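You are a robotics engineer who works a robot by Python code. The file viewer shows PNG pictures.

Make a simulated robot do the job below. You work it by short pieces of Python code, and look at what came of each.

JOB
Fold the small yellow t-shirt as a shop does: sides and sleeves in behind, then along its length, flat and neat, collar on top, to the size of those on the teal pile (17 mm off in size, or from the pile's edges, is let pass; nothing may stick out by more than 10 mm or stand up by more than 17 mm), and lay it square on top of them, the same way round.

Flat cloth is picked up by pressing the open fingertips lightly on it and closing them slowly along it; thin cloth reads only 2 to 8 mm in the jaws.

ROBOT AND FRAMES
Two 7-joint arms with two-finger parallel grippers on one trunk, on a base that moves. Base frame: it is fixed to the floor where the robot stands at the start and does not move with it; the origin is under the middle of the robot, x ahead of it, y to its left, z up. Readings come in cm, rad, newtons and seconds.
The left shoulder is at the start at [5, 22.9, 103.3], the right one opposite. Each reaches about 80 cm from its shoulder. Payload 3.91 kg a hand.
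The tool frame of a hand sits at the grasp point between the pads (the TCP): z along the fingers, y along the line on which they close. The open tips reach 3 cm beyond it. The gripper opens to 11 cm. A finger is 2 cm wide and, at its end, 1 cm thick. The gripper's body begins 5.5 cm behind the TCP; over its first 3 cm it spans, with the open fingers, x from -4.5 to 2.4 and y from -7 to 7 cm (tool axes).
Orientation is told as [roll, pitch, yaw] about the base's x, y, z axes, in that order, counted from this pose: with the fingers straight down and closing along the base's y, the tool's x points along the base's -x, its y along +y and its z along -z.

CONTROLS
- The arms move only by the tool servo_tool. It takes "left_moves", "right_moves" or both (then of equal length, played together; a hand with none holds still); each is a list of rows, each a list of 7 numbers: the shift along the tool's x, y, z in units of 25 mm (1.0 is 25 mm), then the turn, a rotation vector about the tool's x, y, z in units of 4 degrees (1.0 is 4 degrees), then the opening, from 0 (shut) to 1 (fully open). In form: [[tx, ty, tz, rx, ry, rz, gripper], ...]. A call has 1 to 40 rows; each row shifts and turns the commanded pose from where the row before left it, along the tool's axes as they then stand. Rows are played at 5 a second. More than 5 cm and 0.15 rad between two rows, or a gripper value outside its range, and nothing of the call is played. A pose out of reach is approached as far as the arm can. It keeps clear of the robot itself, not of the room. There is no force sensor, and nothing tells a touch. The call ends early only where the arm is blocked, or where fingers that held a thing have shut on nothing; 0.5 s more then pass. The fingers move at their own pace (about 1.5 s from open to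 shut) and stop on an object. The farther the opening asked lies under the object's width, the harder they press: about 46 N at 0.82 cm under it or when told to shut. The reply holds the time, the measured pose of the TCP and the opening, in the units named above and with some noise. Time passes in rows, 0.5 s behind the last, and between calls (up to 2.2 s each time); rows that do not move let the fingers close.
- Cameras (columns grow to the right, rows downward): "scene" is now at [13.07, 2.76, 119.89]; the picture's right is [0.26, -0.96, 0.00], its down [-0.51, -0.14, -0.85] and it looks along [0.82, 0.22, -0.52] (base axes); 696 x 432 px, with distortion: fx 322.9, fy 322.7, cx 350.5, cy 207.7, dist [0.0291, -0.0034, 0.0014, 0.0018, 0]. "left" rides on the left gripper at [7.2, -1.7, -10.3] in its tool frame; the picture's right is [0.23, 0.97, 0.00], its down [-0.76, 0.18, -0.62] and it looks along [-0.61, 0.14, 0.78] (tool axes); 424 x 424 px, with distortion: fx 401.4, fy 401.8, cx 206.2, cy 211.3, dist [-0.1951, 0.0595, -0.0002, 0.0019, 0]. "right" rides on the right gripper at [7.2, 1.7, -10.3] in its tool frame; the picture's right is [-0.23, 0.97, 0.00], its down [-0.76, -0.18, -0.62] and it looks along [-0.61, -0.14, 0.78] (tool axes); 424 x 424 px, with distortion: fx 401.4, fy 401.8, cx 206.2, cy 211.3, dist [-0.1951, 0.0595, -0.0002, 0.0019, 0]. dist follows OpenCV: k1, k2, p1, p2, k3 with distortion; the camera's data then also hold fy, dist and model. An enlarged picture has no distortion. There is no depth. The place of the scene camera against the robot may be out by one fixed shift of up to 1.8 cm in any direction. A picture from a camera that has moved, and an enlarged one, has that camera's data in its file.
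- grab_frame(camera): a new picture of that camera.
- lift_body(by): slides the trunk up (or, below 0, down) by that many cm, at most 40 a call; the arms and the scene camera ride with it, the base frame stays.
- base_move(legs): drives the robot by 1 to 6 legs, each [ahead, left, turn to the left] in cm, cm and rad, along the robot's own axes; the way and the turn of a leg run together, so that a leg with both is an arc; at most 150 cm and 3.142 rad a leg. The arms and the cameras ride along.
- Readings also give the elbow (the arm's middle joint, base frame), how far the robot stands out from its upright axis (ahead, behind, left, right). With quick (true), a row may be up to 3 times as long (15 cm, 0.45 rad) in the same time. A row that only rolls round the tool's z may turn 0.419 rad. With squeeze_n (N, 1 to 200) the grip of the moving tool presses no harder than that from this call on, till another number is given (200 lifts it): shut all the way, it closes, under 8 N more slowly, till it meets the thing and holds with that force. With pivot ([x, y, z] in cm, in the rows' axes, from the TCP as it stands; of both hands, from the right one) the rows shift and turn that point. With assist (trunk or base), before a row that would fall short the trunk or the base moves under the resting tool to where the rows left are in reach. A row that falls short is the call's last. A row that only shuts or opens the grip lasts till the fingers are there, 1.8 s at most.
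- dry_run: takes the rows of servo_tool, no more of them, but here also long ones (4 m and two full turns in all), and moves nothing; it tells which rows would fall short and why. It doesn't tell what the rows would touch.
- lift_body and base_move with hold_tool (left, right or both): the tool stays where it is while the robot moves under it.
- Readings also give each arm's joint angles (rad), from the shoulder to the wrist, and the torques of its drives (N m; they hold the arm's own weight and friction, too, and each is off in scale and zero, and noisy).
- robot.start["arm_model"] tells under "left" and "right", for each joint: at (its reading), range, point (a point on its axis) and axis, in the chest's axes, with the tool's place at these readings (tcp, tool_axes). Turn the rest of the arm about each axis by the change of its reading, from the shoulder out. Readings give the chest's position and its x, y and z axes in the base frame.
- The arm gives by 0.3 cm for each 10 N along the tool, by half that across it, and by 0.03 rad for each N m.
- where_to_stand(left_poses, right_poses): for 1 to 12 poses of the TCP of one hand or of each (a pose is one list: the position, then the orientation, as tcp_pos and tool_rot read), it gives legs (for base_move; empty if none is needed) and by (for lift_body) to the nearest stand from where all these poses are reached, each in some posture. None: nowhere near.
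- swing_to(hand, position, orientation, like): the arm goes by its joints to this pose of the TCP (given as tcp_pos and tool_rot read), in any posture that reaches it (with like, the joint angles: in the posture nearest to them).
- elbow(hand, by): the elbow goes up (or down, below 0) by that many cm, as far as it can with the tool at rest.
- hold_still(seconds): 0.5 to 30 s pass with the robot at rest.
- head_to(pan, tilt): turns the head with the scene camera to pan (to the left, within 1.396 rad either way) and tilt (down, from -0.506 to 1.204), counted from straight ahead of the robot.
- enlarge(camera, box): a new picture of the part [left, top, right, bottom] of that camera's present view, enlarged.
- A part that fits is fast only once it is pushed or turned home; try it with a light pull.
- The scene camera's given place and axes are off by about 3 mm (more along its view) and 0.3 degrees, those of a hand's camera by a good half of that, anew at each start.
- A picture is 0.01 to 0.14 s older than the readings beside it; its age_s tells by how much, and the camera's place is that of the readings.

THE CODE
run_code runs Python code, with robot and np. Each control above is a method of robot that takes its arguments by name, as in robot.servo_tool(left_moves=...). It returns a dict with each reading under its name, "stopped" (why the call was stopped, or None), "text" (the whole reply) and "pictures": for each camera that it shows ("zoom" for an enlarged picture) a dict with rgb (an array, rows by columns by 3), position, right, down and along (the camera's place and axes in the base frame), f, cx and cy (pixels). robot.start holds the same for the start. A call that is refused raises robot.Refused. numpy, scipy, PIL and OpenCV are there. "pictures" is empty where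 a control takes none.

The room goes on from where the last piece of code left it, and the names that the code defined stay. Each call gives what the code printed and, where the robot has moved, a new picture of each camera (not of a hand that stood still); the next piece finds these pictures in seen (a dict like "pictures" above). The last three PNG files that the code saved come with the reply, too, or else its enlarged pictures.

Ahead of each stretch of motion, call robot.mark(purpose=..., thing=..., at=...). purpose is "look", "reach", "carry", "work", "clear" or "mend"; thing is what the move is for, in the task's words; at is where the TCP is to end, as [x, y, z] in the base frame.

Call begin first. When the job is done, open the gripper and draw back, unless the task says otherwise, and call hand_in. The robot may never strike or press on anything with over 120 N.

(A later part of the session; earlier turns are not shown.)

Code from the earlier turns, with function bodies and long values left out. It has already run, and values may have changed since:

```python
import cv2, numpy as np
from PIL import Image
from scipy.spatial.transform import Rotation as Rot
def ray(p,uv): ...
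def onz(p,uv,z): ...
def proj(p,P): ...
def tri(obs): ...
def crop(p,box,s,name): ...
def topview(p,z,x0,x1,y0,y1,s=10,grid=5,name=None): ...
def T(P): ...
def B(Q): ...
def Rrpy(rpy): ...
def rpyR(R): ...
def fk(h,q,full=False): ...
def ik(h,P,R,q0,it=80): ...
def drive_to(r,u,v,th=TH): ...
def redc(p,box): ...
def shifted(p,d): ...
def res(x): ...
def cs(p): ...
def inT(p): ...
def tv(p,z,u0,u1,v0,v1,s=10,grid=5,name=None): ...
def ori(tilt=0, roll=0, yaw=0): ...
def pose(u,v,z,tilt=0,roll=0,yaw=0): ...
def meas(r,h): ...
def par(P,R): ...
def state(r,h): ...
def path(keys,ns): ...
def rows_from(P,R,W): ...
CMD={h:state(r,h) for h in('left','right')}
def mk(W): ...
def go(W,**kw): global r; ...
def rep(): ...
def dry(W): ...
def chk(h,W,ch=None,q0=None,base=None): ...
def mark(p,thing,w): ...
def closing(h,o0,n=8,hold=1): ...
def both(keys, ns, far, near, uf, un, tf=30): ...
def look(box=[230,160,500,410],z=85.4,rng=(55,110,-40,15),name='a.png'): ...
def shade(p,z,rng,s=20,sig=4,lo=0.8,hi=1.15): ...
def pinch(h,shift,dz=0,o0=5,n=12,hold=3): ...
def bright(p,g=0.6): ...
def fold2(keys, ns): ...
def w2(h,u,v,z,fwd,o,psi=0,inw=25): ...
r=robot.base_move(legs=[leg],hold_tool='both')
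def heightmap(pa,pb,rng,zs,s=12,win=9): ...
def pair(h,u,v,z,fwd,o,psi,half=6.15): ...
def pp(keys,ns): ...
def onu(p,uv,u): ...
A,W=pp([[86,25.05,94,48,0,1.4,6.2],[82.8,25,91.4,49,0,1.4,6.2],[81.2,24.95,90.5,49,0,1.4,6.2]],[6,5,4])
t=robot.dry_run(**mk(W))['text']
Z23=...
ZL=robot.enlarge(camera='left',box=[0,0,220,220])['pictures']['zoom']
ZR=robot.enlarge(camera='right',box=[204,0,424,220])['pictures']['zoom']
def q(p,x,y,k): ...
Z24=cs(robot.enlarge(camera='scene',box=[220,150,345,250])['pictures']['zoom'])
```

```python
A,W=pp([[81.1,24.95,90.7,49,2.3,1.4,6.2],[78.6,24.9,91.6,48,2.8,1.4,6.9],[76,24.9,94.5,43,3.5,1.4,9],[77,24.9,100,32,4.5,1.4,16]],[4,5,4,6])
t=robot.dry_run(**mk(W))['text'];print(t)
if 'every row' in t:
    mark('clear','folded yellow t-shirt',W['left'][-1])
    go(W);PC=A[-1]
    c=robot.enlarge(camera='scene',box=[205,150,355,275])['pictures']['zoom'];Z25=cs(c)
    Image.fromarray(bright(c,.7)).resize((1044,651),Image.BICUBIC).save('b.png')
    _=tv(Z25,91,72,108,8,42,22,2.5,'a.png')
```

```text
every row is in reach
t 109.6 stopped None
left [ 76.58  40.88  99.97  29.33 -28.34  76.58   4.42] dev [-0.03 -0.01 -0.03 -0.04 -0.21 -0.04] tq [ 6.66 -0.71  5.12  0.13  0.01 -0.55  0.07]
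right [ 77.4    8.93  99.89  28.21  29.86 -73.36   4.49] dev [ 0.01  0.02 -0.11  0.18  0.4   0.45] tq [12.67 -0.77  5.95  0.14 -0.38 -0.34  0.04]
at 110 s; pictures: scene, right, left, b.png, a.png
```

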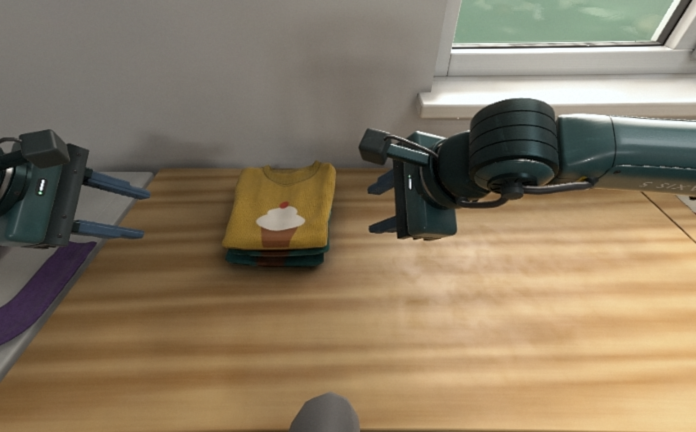

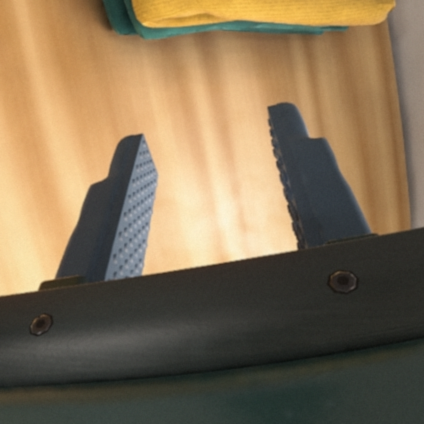

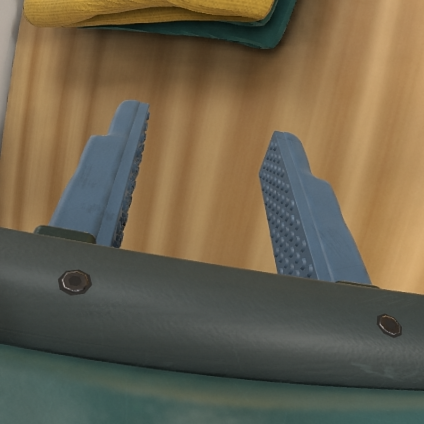

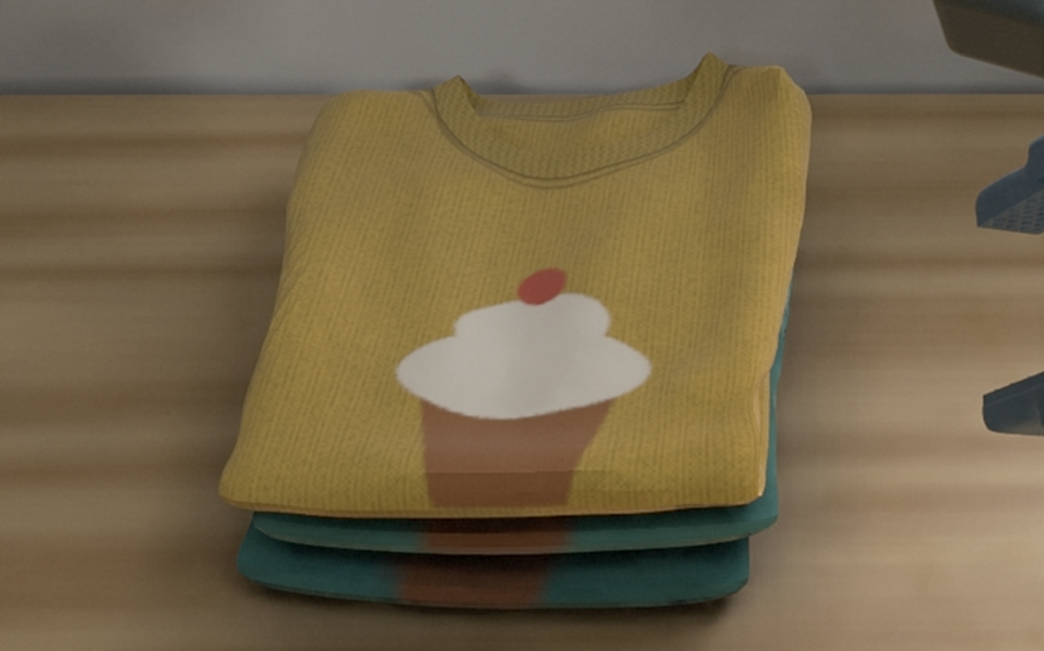

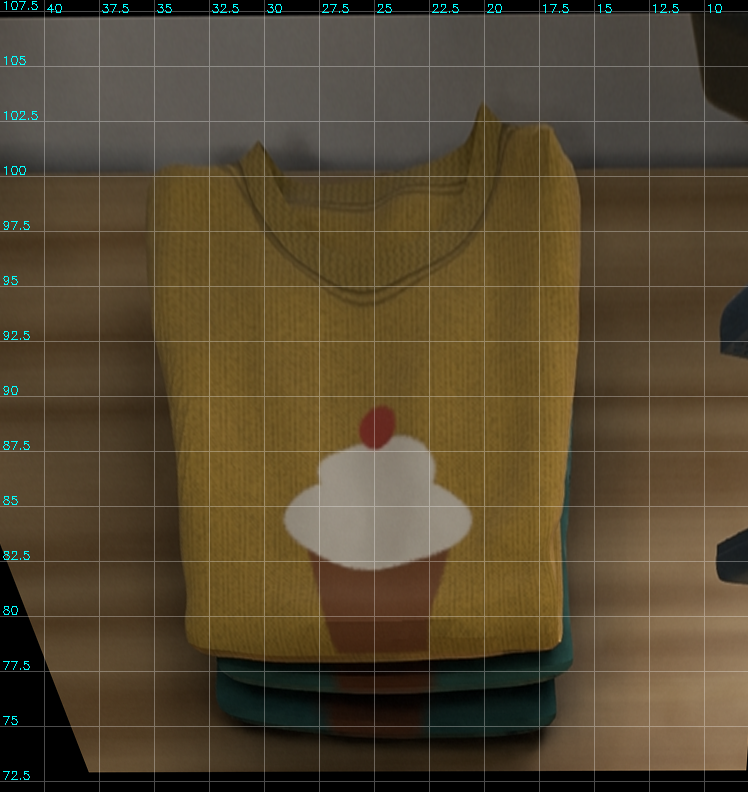

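```python
H10=dict(seen)
ZL=robot.enlarge(camera='left',box=[0,0,320,90])['pictures']['zoom']
ZR=robot.enlarge(camera='right',box=[90,0,424,90])['pictures']['zoom']
ZL2=robot.enlarge(camera='left',box=[10,0,130,60])['pictures']['zoom']
ZR2=robot.enlarge(camera='right',box=[290,0,410,60])['pictures']['zoom']
print(T(ZL['position']),T(ZR['position']))
def up(p,g=.8,k=2): return np.array(Image.fromarray(bright(p,g)).resize((424*k,424*k),Image.BICUBIC))
Image.fromarray(np.hstack([up(ZL),up(ZR)])).save('a.png');Image.fromarray(np.hstack([up(ZL2),up(ZR2)])).save('b.png')
```

```text
[ 69.99  39.85 113.68] [ 70.79   9.69 113.61]
at 110 s; pictures: a.png, b.png
```

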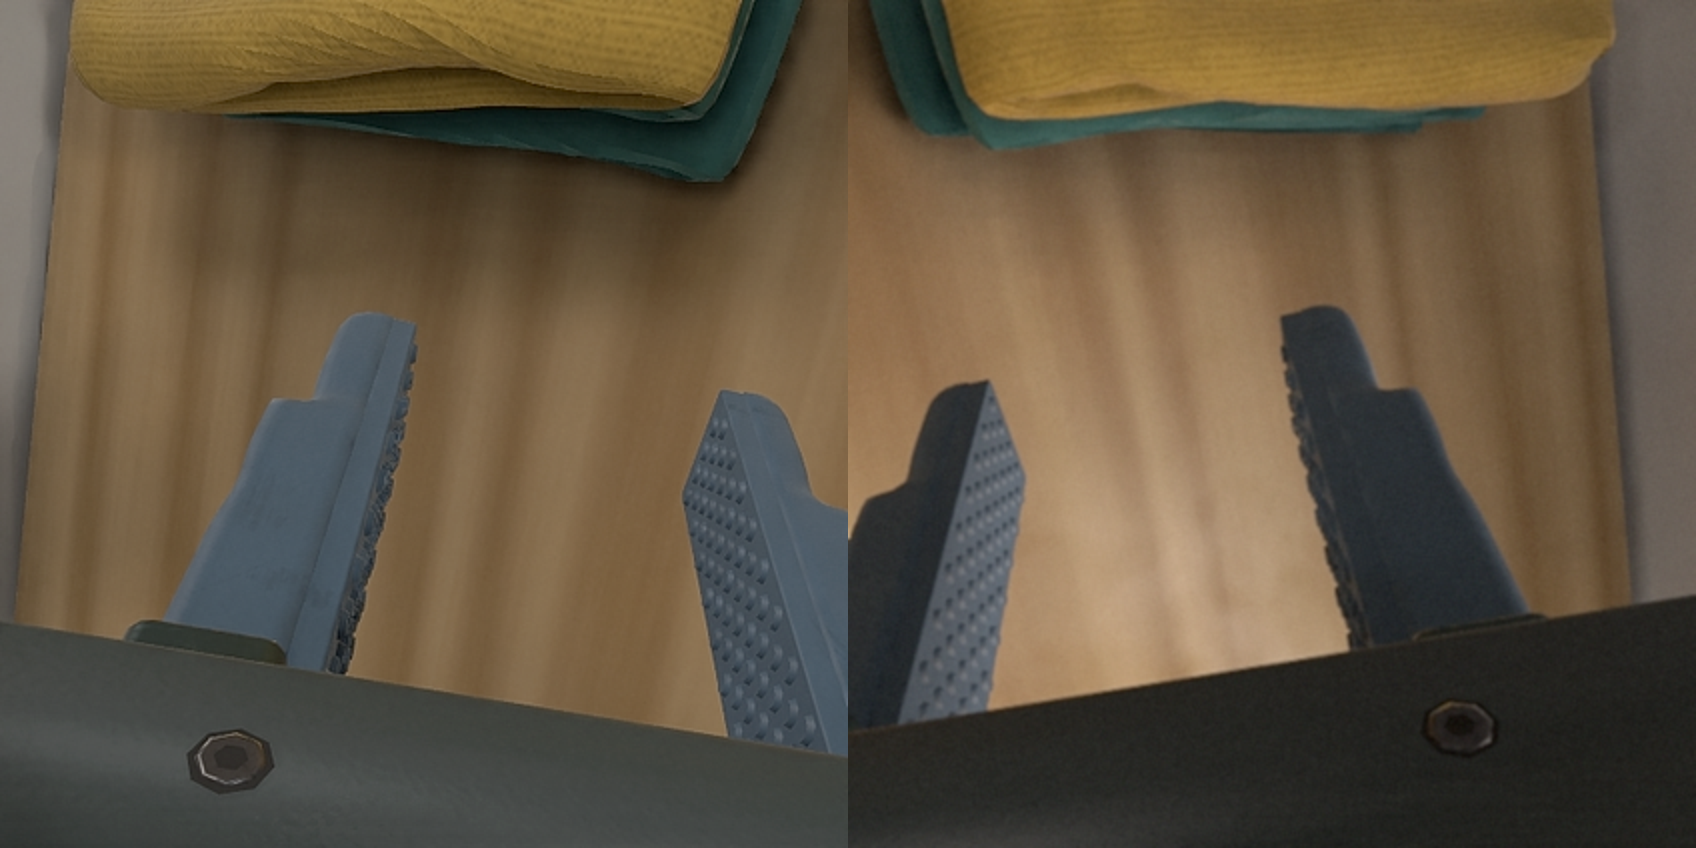

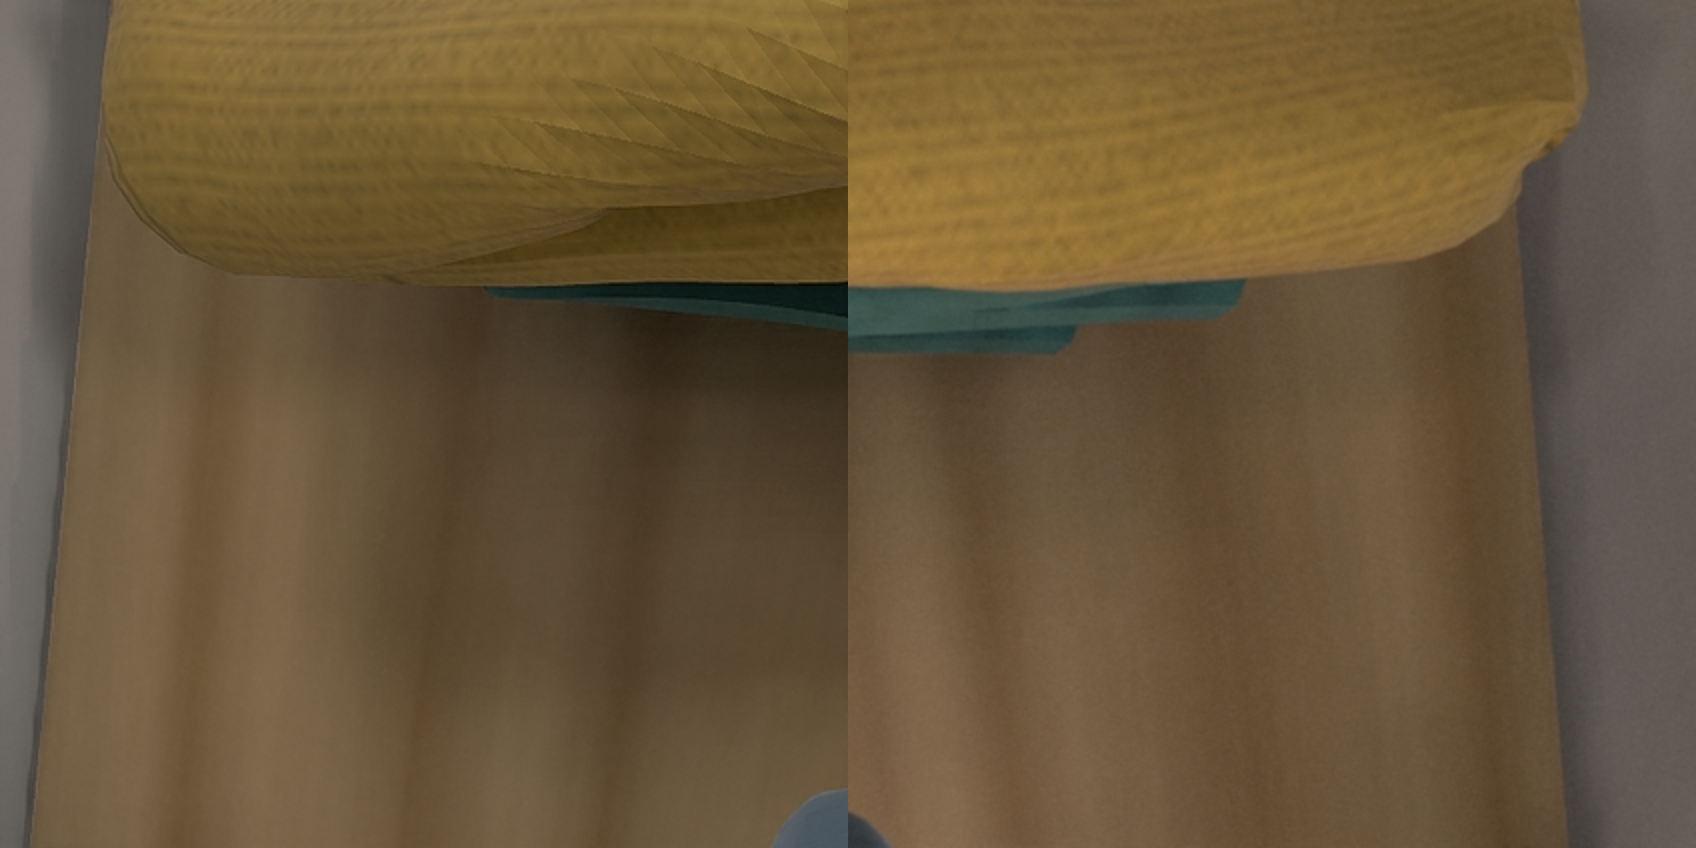

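```python
for n,o in {'shR':[q(Z25,779,67,1.5),q(ZR2,1578-848,103,2)],'FR':[q(Z25,762,497,1.5),q(ZR,985-848,112,2)],'FL':[q(Z25,219,491,1.5),q(ZL,686,104,2)],'tealFR':[q(Z25,778,521,1.5),q(ZR,988-848,146,2)],'shL':[q(Z25,338,96,1.5),q(ZL2,103,110,2)]}.items():
    X,e=tri(o);print(n,T(X),np.round(e,1))
ZLa=robot.enlarge(camera='left',box=[10,0,160,70])['pictures']['zoom'];ZLb=robot.enlarge(camera='left',box=[140,0,290,70])['pictures']['zoom']
ZRa=robot.enlarge(camera='right',box=[260,0,410,70])['pictures']['zoom'];ZRb=robot.enlarge(camera='right',box=[125,0,275,70])['pictures']['zoom']
Z26=cs(robot.enlarge(camera='scene',box=[218,155,342,255])['pictures']['zoom'])
np.set_printoptions(precision=1,linewidth=200)
for nm,Zs,vs in(('L',(ZLa,ZLb),np.arange(35,29,-1.0)),('R',(ZRa,ZRb),np.arange(21,15,-1.0))):
    res_=[heightmap(Z26,Zh,(78,104,14,38),np.arange(88.5,95,0.1),s=16,win=10) for Zh in Zs]
    k=np.argmax([c for h,c in res_],0);hm=np.where(k==0,res_[0][0],res_[1][0]);cf=np.max([c for h,c in res_],0)
    print(nm,'v ',vs)
    for u in range(100,79,-2): print('%3d'%u,np.array([hm[int((104-u)*16),int((38-v)*16)] if cf[int((104-u)*16),int((38-v)*16)]>0.25 else np.nan for v in vs])-88.5)
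np.set_printoptions(precision=2,linewidth=160)
Image.fromarray(bright(Z26,.7)).resize((1044,651),Image.BICUBIC).save('b.png')
```

```text
shR [100.21  16.93  92.31] [1.2 3.5]
FR [79.69 16.58 89.91] [0.5 0.6]
FL [79.39 33.6  90.72] [3.6 3.6]
tealFR [80.24 16.2  88.1 ] [0.3 0.1]
shL [98.75 34.29 92.16] [3.  8.9]
L v  [35. 34. 33. 32. 31. 30.]
100 [nan 1.3 nan nan nan nan]
 98 [nan nan nan nan nan nan]
 96 [nan nan nan nan nan nan]
 94 [2.2 5.8 5.8 nan nan nan]
 92 [2.1 5.9 5.9 nan nan nan]
 90 [1.8 1.8 nan nan nan nan]
 88 [1.8 1.8 nan nan nan nan]
 86 [1.9 2.  nan nan nan nan]
 84 [2.2 2.2 nan nan nan nan]
 82 [2.1 2.1 nan nan nan nan]
 80 [nan 2.2 nan 1.  nan nan]
R v  [21. 20. 19. 18. 17. 16.]
100 [nan nan nan nan nan 3.9]
 98 [nan nan nan nan 2.4 2.4]
 96 [nan nan nan nan 1.9 1.9]
 94 [nan nan nan nan 1.7 1.8]
 92 [nan nan nan nan 1.5 1.6]
 90 [nan nan nan nan 1.5 1.6]
 88 [nan nan nan nan 1.4 1.4]
 86 [nan nan nan 0.2 0.2 0.2]
 84 [nan nan nan 0.  0.1 0.1]
 82 [nan nan nan 0.1 0.1 0.1]
 80 [nan nan nan 1.6 nan 0.3]
at 110 s; pictures: b.png
```

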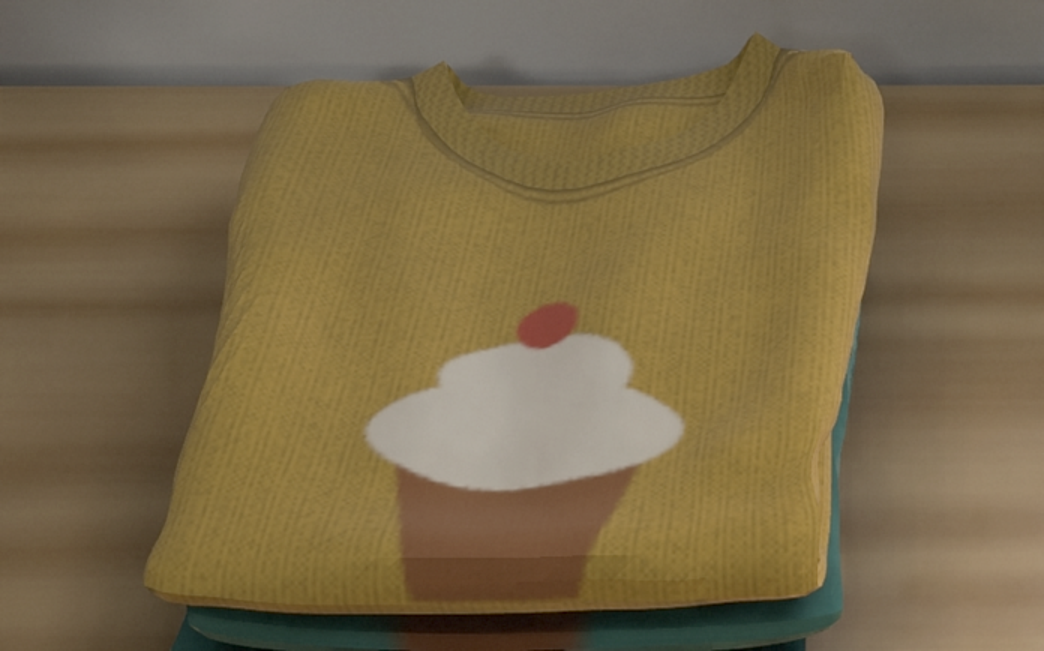

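```python
A,W=pp([[84,25.1,96,10,6,1.4,9],[86,25.15,92.6,0,6,1.4,6.1],[86,25.15,90.5,0,6,1.4,6.1]],[7,5,4])
t=robot.dry_run(**mk(W))['text'];print(t)
def shot(box=[205,150,355,275],z=91,g=.7):
    c=robot.enlarge(camera='scene',box=box)['pictures']['zoom'];Z=cs(c)
    Image.fromarray(bright(c,g)).resize((1044,651),Image.BICUBIC).save('b.png')
    tv(Z,z,72,108,8,42,22,2.5,'a.png');return Z
if 'every row' in t:
    mark('mend','top half of the folded yellow t-shirt',W['left'][-1])
    go(W);PC=A[-1];Z27=shot();H11=dict(seen)
```

```text
every row is in reach
t 113.0 stopped None
left [ 85.8   31.18  90.51   0.48 -25.21  91.25   6.02] dev [-0.05 -0.07  0.01 -0.12 -0.21 -0.01] tq [13.16 -0.12  4.94 -0.07  0.28 -0.09  0.05]
right [ 86.14  19.05  90.52  -0.38  24.81 -88.55   5.98] dev [-0.01  0.    0.02  0.21 -0.19  0.18] tq [15.26 -0.9   4.45  1.46  0.07 -0.25  0.03]
at 113 s; pictures: scene, right, left, b.png, a.png
```

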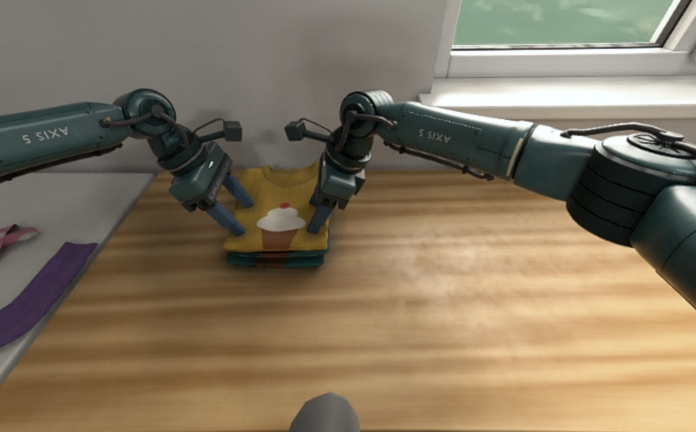

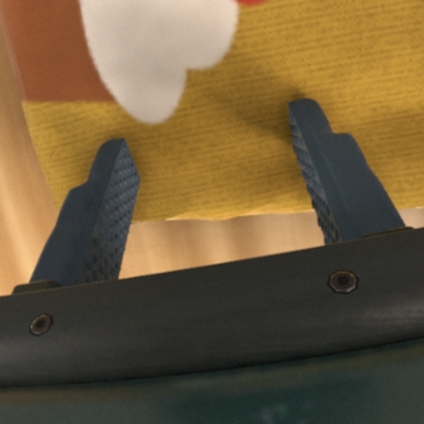

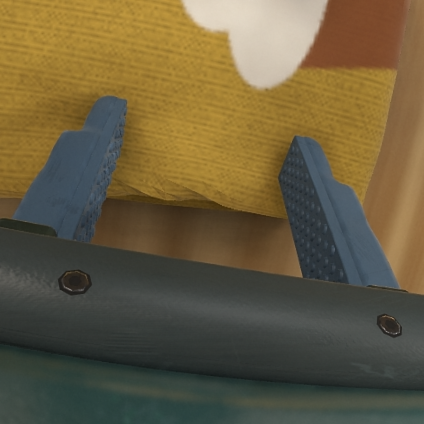

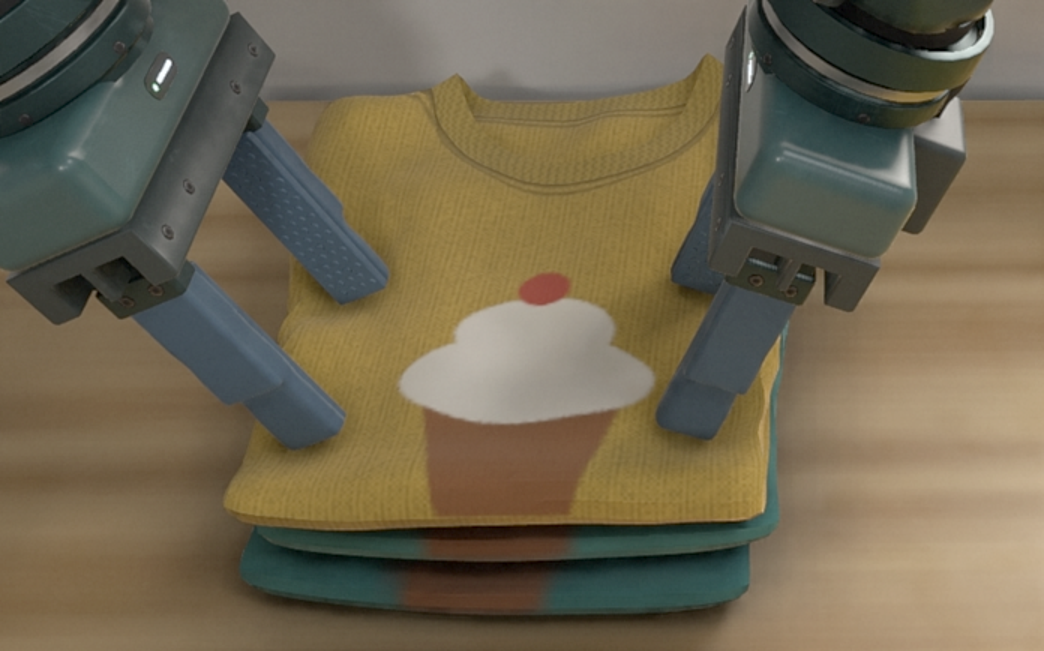

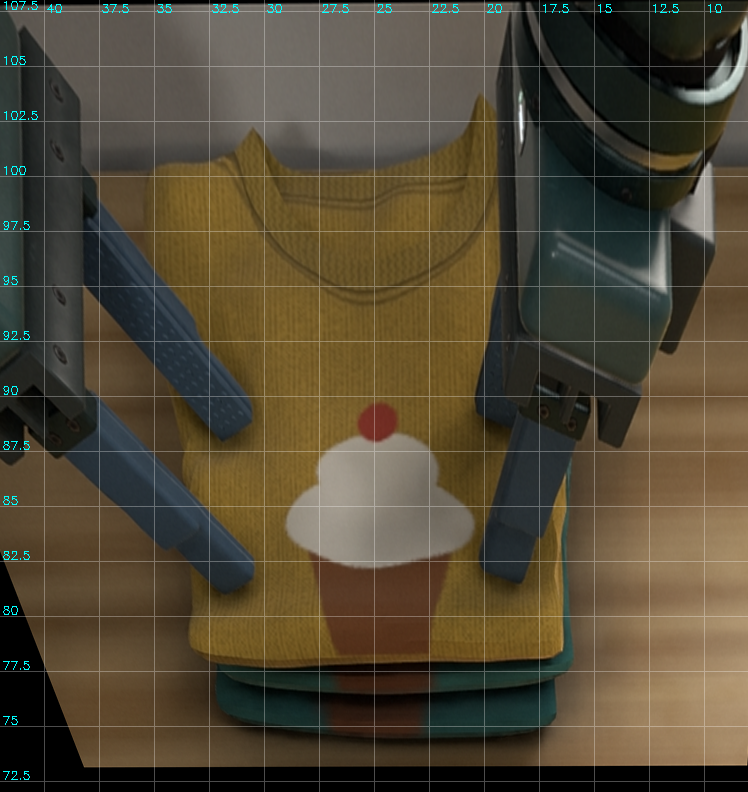

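```python
A,W=pp([[84.8,25.12,90.45,0,6,1.4,6.1]],[6])
go(W);PC=A[-1];Z28=shot();H12=dict(seen)
```

```text
t 115.3 stopped None
left [ 84.63  31.2   90.44   0.59 -25.2   91.25   6.02] dev [-0.02 -0.02 -0.01 -0.   -0.21 -0.01] tq [12.17  0.76  4.69  0.68  0.32  0.13  0.12]
right [ 85.    18.95  90.45  -0.29  24.81 -88.5    5.98] dev [ 0.05 -0.07 -0.    0.3  -0.18  0.23] tq [14.44 -1.23  4.28  1.84  0.33  0.14  0.08]
at 116 s; pictures: scene, right, left, b.png, a.png
```

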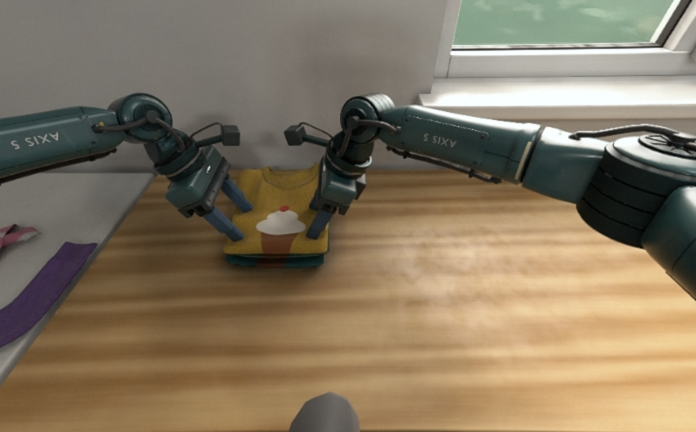

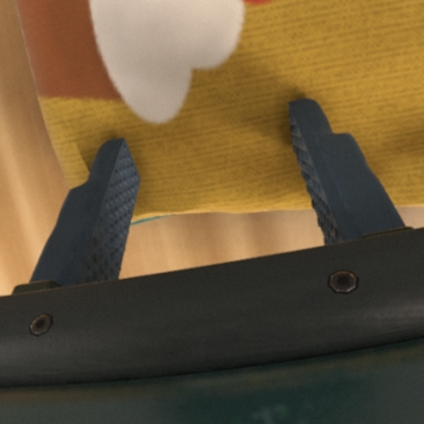

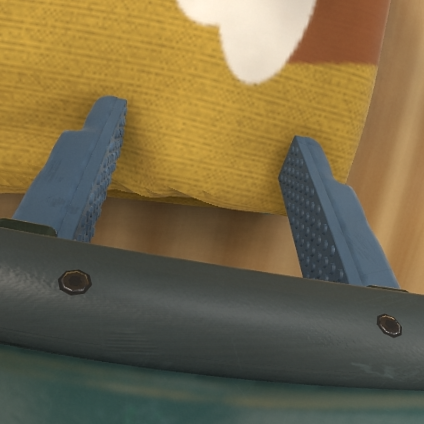

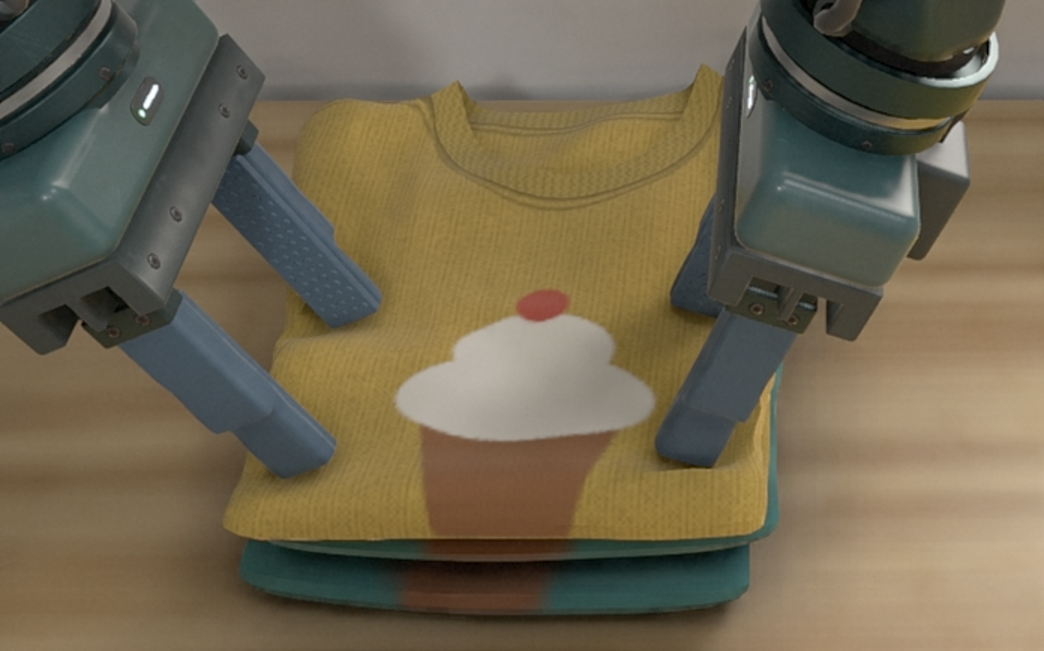

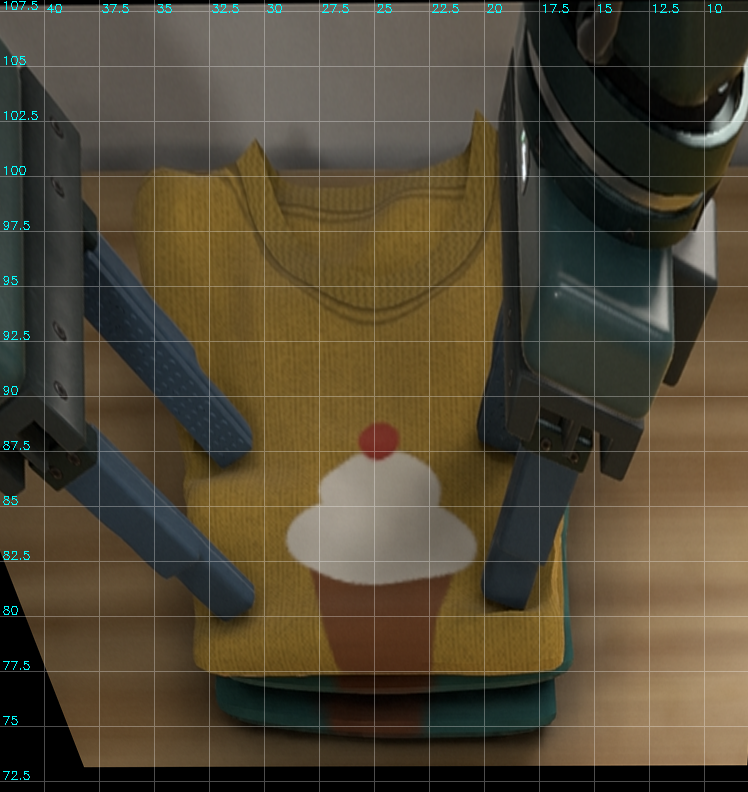

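```python
A,W=pp([[84.8,25.12,89.9,0,6,1.4,6.1]],[3])
go(W);PC=A[-1]
dz={h:state(r,h)[2]-CMD[h][2] for h in CMD};print(dz)
```

```text
t 116.6 stopped None
left [ 84.69  31.18  90.21   0.68 -25.26  91.2    6.02] dev [ 0.03 -0.04  0.31  0.09 -0.27 -0.07] tq [ 9.99 -0.15  2.75  0.24  0.12  0.38  0.  ]
right [ 85.02  18.97  90.31  -0.34  25.09 -88.66   5.98] dev [ 0.07 -0.05  0.41  0.25  0.1   0.07] tq [11.49 -1.73  2.27  1.71  0.29  0.59  0.03]
{'left': np.float64(0.3070296115995319), 'right': np.float64(0.41322876375583917)}
at 117 s; pictures: scene
```

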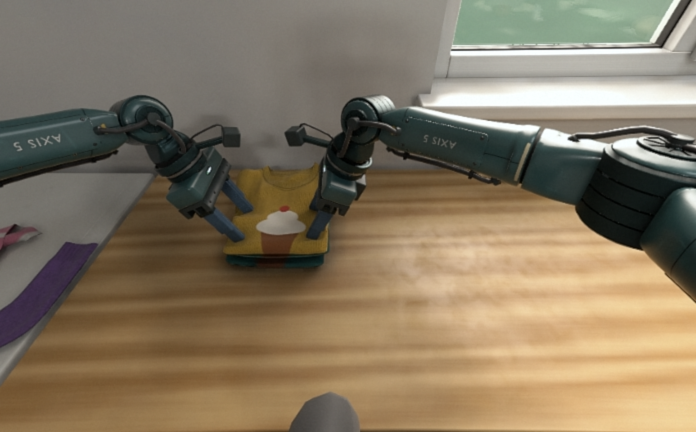

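```python
A,W=pp([[84.8,25.12,90.17,0,6,1.4,6.1],[86.2,25.15,90.17,0,6,1.4,6.1]],[2,7])
W['right'][:,2]+=np.r_[0.04,np.full(len(A)-1,0.08)]
go(W);PC=A[-1];Z29=shot();H13=dict(seen)
```

```text
t 121.1 stopped None
left [ 85.81  31.2   90.29   0.3  -25.21  91.25   6.02] dev [-0.24 -0.05  0.12 -0.29 -0.22 -0.01] tq [13.38  0.55  4.47 -0.39 -0.1  -0.33  0.04]
right [ 86.13  19.07  90.4   -0.8   24.97 -88.66   5.98] dev [-0.22  0.02  0.15 -0.2  -0.02  0.07] tq [15.57 -0.83  4.19 -0.02 -0.35 -0.41  0.  ]
at 121 s; pictures: scene, right, left, b.png, a.png
```

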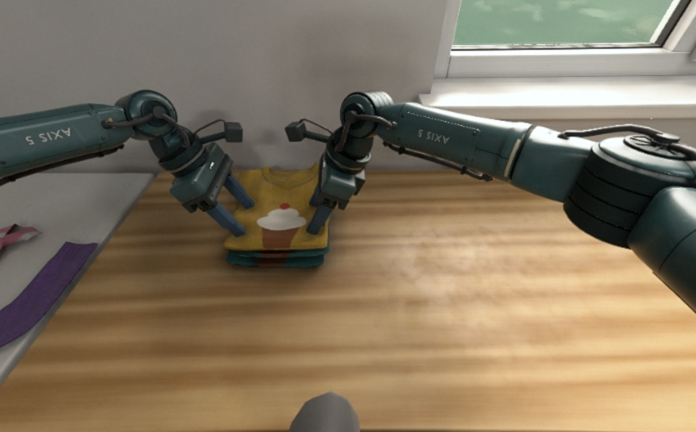

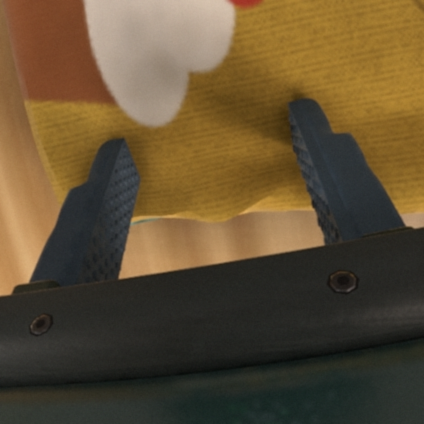

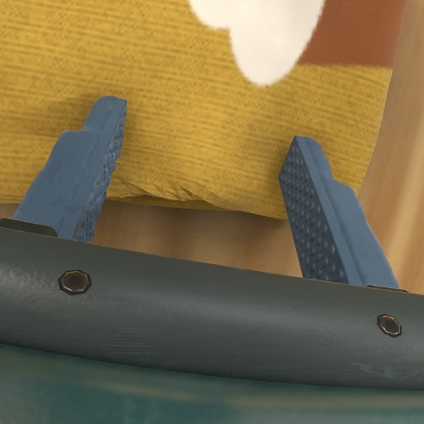

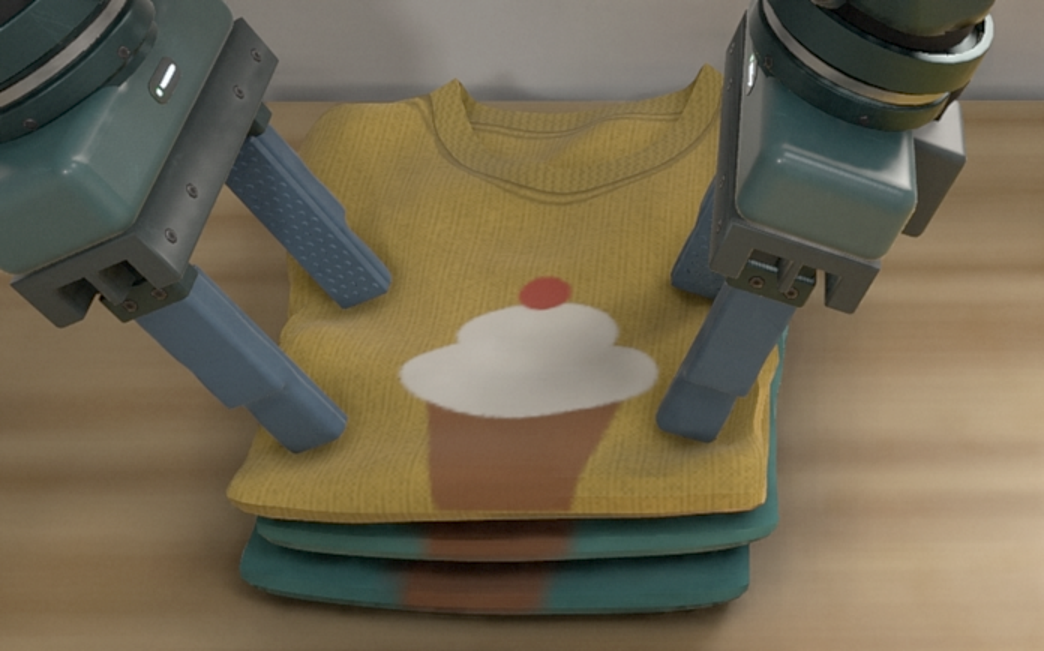

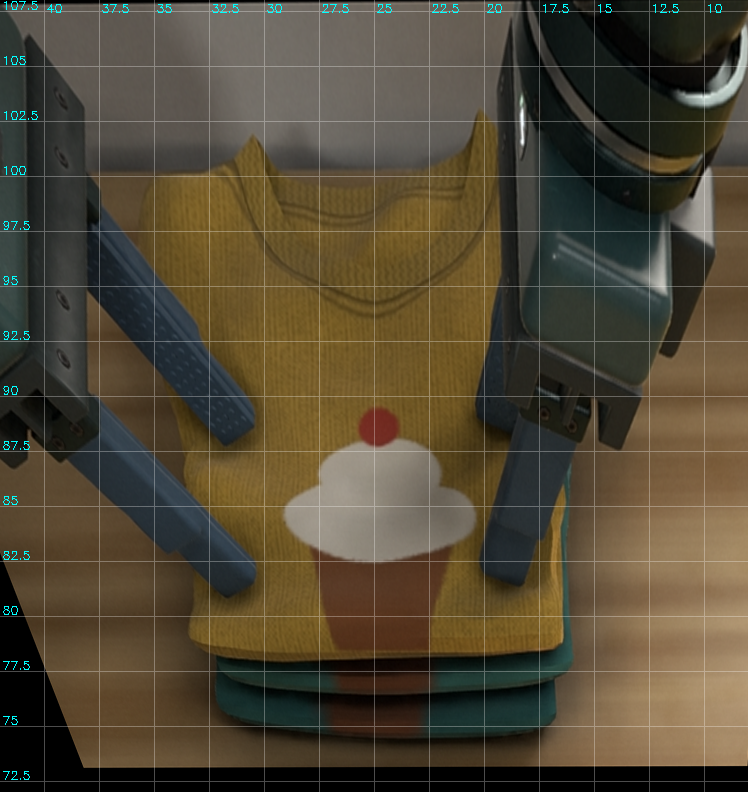

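```python
def w3(h,u,v,z,fwd,lean,o,psi=1.4,tilt=30):
    sg=1 if h=='left' else -1
    M=Rot.from_euler('z',psi,degrees=True)*Rot.from_euler('y',-fwd,degrees=True)*Rot.from_euler('x',-sg*lean,degrees=True)*Rot.from_euler('y',-tilt,degrees=True)
    e=M.as_euler('zyx',degrees=True)
    return np.array([u,v,z,-e[1],e[2],e[0],o])
def pair3(h,u,v,z,fwd,lean,o,psi,half,tilt=30):
    sg=1 if h=='left' else -1;a=np.radians(psi)
    return w3(h,u-sg*half*np.sin(a),v+sg*half*np.cos(a),z,fwd,lean,o,psi,tilt)
K=[(92,25.4,97,0,33,4,1.4,9),(98.5,25.5,91,0,35,4,1.4,7.5),(92,25.4,101,35,55,0,1.4,6.8),(84,25.2,111,65,65,0,1.4,6.8),(92,25.4,123,70,65,0,1.4,6.8),(102,25.6,131.5,70,65,0,1.4,6.8),(90,25.4,118,70,65,0,1.4,6.8),(78,25,106.5,70,65,0,1.4,6.8),(88,25.3,98,40,60,0,1.4,6.8),(96.3,25.5,91,0,55,0,1.4,6.8),(95,25.5,93,0,55,2,1.4,11)]
for ch in (117.3,123):
  for h in('left','right'):
    print(ch,h);print(chk(h,[pair3(h,*k) for k in K],ch))
for h in('left','right'): print(np.array([pair3(h,*k) for k in K]))
```

```text
117.3 left
[[44.93  0.    1.48  0.99 -1.57  1.62 -1.53  0.74 -2.37]
 [52.11  0.    1.34  0.76 -1.54  1.23 -1.37  0.66 -2.64]
 [43.39  0.03  0.39  0.63 -0.22  1.7  -1.57  0.68 -2.97]
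 [39.37  0.08  0.35 -0.01  0.44  1.88 -1.57  1.32 -2.97]
 [45.48  0.07  0.74  0.15  0.27  1.6  -1.57  1.16 -2.97]
 [55.52  0.12  1.19  0.18  0.18  1.01 -1.57  1.13 -2.97]
 [44.07  0.08  0.61  0.07  0.36  1.67 -1.57  1.24 -2.97]
 [37.04  0.09  0.26 -0.26  0.68  1.97 -1.57  1.6  -2.97]
 [42.78  0.06  0.2   0.32  0.12  1.73 -1.57  0.95 -2.97]
 [51.86  0.02  0.65  0.44 -0.23  1.25 -1.82  1.14 -2.85]
 [51.14  0.    0.63  0.52 -0.17  1.29 -1.76  1.21 -2.86]]
117.3 right
[[47.7   0.    1.53  0.39 -1.65  1.48 -1.91  0.76 -1.76]
 [55.02  0.01  1.4   0.2  -1.63  1.03 -1.72  0.62 -2.12]
 [44.66  0.    0.94  0.46 -1.16  1.63 -2.83  0.31 -1.69]
 [39.72  0.    0.69  0.47 -0.9   1.86 -2.83  0.02 -2.18]
 [45.99  0.01  1.17  0.44 -1.06  1.57 -2.69 -0.06 -2.05]
 [56.14  0.    1.63  0.26 -1.45  0.95 -2.57 -0.38 -1.75]
 [44.55  0.01  1.01  0.45 -1.01  1.64 -2.61 -0.08 -2.25]
 [37.25  0.    0.45  0.49 -0.87  1.96 -2.79 -0.09 -2.48]
 [43.53  0.    0.62  0.41 -0.92  1.69 -2.55  0.19 -2.28]
 [53.11  0.01  1.02  0.27 -1.11  1.17 -1.82  0.59 -2.31]
 [50.56  0.01  1.01  0.42 -1.09  1.33 -1.8   0.63 -2.28]]
123 left
[[45.83  0.    1.38  0.96 -1.62  1.58 -1.56  0.62 -2.4 ]
 [53.57  0.01  1.24  0.71 -1.54  1.14 -1.32  0.58 -2.75]
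 [45.51  0.06  0.31  0.47 -0.11  1.6  -1.57  0.76 -2.97]
 [41.58  0.09  0.31 -0.1   0.52  1.78 -1.57  1.41 -2.97]
 [46.06  0.09  0.65  0.07  0.36  1.57 -1.57  1.24 -2.97]
 [55.13  0.12  1.08  0.14  0.25  1.04 -1.57  1.17 -2.97]
 [45.31  0.09  0.54 -0.01  0.44  1.61 -1.57  1.32 -2.97]
 [40.17  0.11  0.23 -0.3   0.75  1.84 -1.57  1.68 -2.97]
 [45.61  0.08  0.17  0.19  0.2   1.59 -1.57  1.04 -2.97]
 [53.82  0.    0.62  0.44 -0.31  1.12 -1.72  1.03 -2.97]
 [52.92  0.    0.6   0.56 -0.3   1.18 -1.63  1.07 -2.97]]
123 right
[[48.55  0.    1.45  0.37 -1.72  1.44 -2.    0.66 -1.73]
 [56.41  0.    1.32  0.15 -1.69  0.92 -1.68  0.51 -2.19]
 [46.72  0.    0.8   0.41 -1.1   1.53 -2.83  0.21 -1.84]
 [41.92  0.    0.6   0.46 -0.93  1.76 -2.83 -0.13 -2.27]
 [46.57  0.    1.04  0.43 -1.04  1.54 -2.74 -0.14 -2.11]
 [55.76  0.    1.48  0.27 -1.34  0.98 -2.66 -0.39 -1.82]
 [45.77  0.    0.9   0.44 -1.03  1.58 -2.69 -0.19 -2.27]
 [40.37  0.02  0.4   0.48 -0.92  1.83 -2.82 -0.26 -2.51]
 [46.31  0.    0.59  0.4  -1.    1.55 -2.59  0.02 -2.27]
 [55.03  0.02  1.08  0.27 -1.39  1.03 -1.48  0.37 -2.51]
 [52.36  0.02  1.1   0.43 -1.41  1.22 -1.51  0.38 -2.43]]
[[  91.78   34.4    97.     30.76  -32.31    1.37    4.  ]
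 [  98.32   33.     91.     30.8   -34.32    1.34    4.  ]
 [  91.83   32.2   101.     45.37  -80.16  -40.44    0.  ]
 [  83.83   32.    111.     34.2  -111.15  -78.61    0.  ]
 [  91.83   32.2   123.     32.27 -114.06  -84.13    0.  ]
 [ 101.83   32.4   131.5    32.27 -114.06  -84.13    0.  ]
 [  89.83   32.2   118.     32.27 -114.06  -84.13    0.  ]
 [  77.83   31.8   106.5    32.27 -114.06  -84.13    0.  ]
 [  87.83   32.1    98.     42.8   -89.19  -47.89    0.  ]
 [  96.13   32.3    91.     31.14  -54.52    0.94    0.  ]
 [  94.73   36.5    93.     31.14  -54.52    0.94    2.  ]]
[[ 92.22  16.4   97.    29.23  33.66   1.35   4.  ]
 [ 98.68  18.    91.    29.19  35.65   1.31   4.  ]
 [ 92.17  18.6  101.    42.61  80.61  41.09   0.  ]
 [ 84.17  18.4  111.    31.58 110.51  77.42   0.  ]
 [ 92.17  18.6  123.    29.71 113.38  82.81   0.  ]
 [102.17  18.8  131.5   29.71 113.38  82.81   0.  ]
 [ 90.17  18.6  118.    29.71 113.38  82.81   0.  ]
 [ 78.17  18.2  106.5   29.71 113.38  82.81   0.  ]
 [ 88.17  18.5   98.    40.    89.23  47.94   0.  ]
 [ 96.47  18.7   91.    28.85  55.45   0.92   0.  ]
 [ 95.27  14.5   93.    28.85  55.45   0.92   2.  ]]
at 121 s; pictures: none, as the robot has not moved
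```

```python
def pre_path():
    W={}
    for h,sg in(('left',1),('right',-1)):
        k1=pair(h,86.2,25.15,93.5,0,6,1.4,6.3)
        k3=pair3(h,94.5,25.5,96.5,0,33,4.5,1.4,9.5)
        k2=(k1+k3)/2+np.array([0,sg*2.0,2.2,0,0,0,0])
        W[h]=path([CMD[h],k1,k2,k3],[3,7,8])
    return W
W=pre_path()
m=mk(W)
for h in W: A=np.array(m[h+'_moves']);print(np.linalg.norm(A[:,:3],axis=1).max()*2.5,np.radians(np.linalg.norm(A[:,3:6],axis=1).max()*4))
for F,Ln in((0,50),(20,50),(35,50),(35,40)):
    K=[(98.5,25.5,91,0,35,4,1.4,7.5),(96,25.4,96,F/3,Ln,0,1.4,6.8),(92,25.4,103,F*.7,Ln,0,1.4,6.8),(90,25.2,113,F,Ln,0,1.4,6.8),(96,25.4,123,F,Ln,0,1.4,6.8),(102,25.6,131.5,F,Ln,0,1.4,6.8),(90,25.4,118,F,Ln,0,1.4,6.8),(78,25,106.5,F,Ln,0,1.4,6.8),(88,25.3,98,F/2,Ln,0,1.4,6.8),(96.3,25.5,91,0,Ln,0,1.4,6.8),(95,25.5,94,0,Ln-10,2,1.4,11)]
    print(F,Ln,robot.dry_run(**mk({h:np.vstack([W[h]]+[pair3(h,*k) for k in K]) for h in W}))['text'])
```

```text
1.4381153899157673 0.15574426899114735
1.401218021716803 0.15598715125924756
0 50 right hand would fall short: row 24 (row 24: the arm is stretched; short by 1.6 cm and 0.0 rad; another posture of the arm reaches the last pose; with assist the robot looks for a place from which the rows are in reach)
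20 50 every row is in reach
35 50 every row is in reach
35 40 every row is in reach
at 123 s; pictures: scene
```

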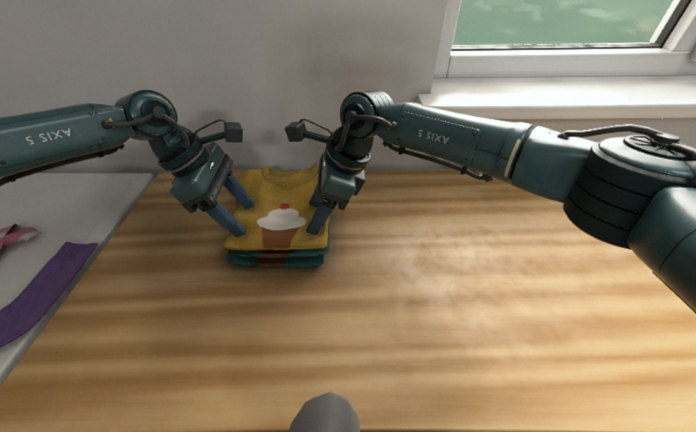

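```python
W={}
for h,sg in(('left',1),('right',-1)):
    k1=pair(h,86.1,25.15,93.5,0,6,1.4,6.3);k3=pair3(h,95,25.5,96,0,33,4.5,1.4,9.8)
    W[h]=path([CMD[h],k1,(k1+k3)/2+np.array([0,sg*2.0,2.0,0,0,0,0]),k3],[4,8,9])
mark('mend','shoulders of the yellow t-shirt',pair3('left',98.5,25.5,91,0,35,4,1.4,7.5))
go(W);Z30=shot();H14=dict(seen)
print(T(H14['left']['position']),T(H14['right']['position']))
```

```text
t 127.4 stopped None
left [ 94.73  35.29  95.9   30.73 -32.03   1.65   4.52] dev [-0.03 -0.01 -0.1  -0.03  0.28  0.28] tq [14.01  0.96  5.67  1.07  0.11 -0.55  0.08]
right [95.18 15.7  95.92 29.28 33.84  1.49  4.39] dev [-0.06  0.   -0.08  0.05  0.18  0.14] tq [16.55 -0.55  6.19  0.76 -0.13 -0.59  0.1 ]
[ 87.55  30.33 105.38] [ 87.91  20.14 105.49]
at 127 s; pictures: scene, right, left, b.png, a.png
```

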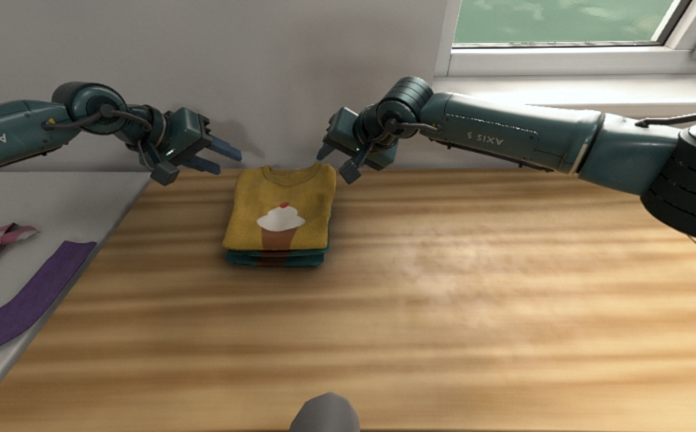

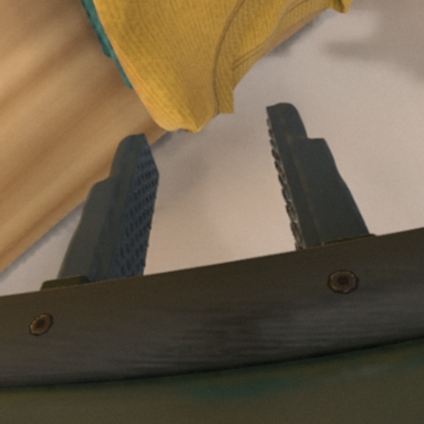

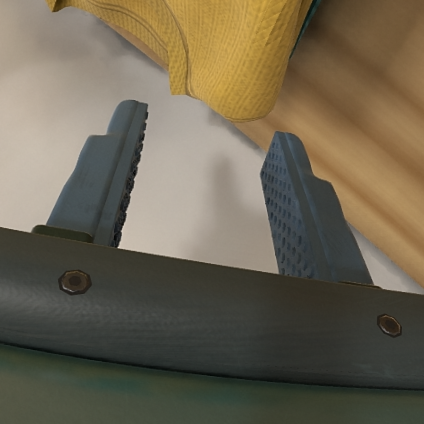

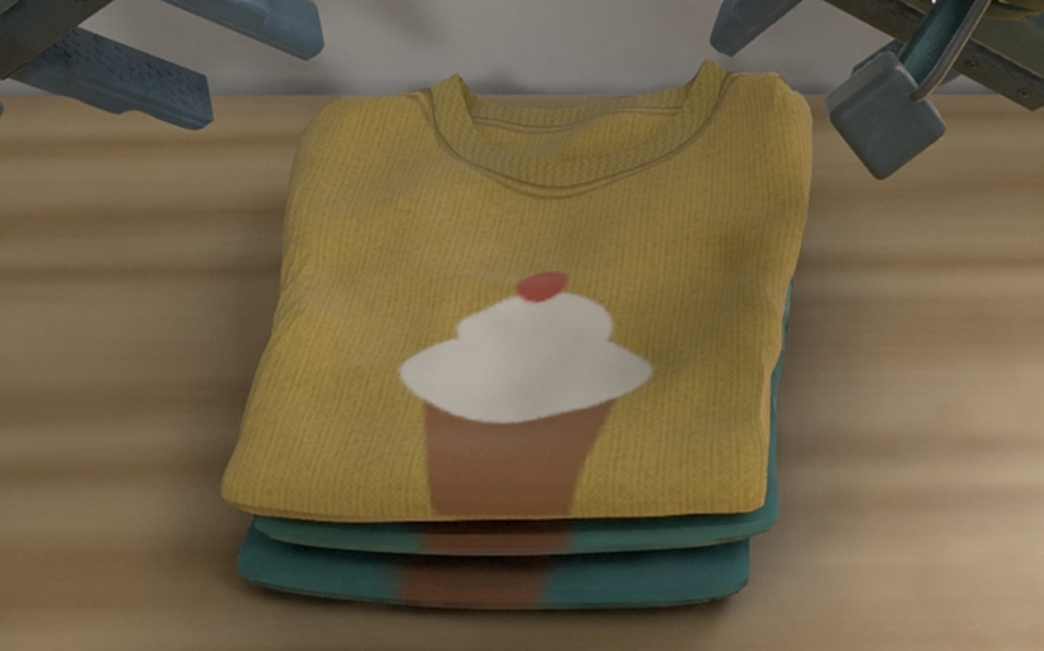

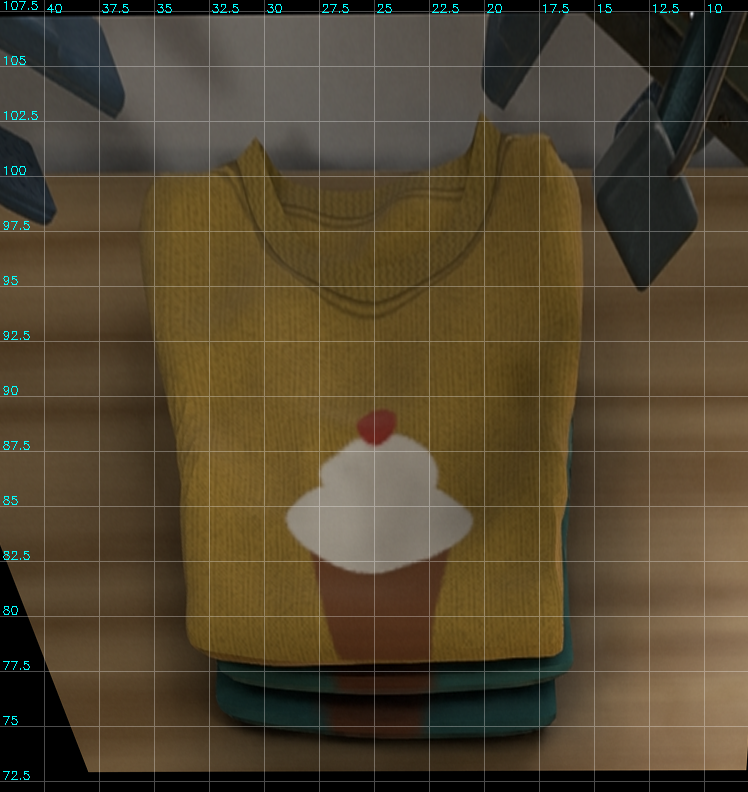

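```python
H14=dict(seen)
ZL=robot.enlarge(camera='left',box=[130,0,330,140])['pictures']['zoom'];ZR=robot.enlarge(camera='right',box=[70,0,270,140])['pictures']['zoom']
Z31=cs(robot.enlarge(camera='scene',box=[222,155,342,230])['pictures']['zoom'])
print(T(ZL['position']),T(ZR['position']))
Image.fromarray(np.hstack([up(ZL),up(ZR)])).save('a.png');Image.fromarray(bright(Z31,.7)).resize((1392,868),Image.BICUBIC).save('b.png')
```

```text
[ 81.68  37.82 103.49] [ 82.36  12.53 103.43]
at 127 s; pictures: a.png, b.png
```

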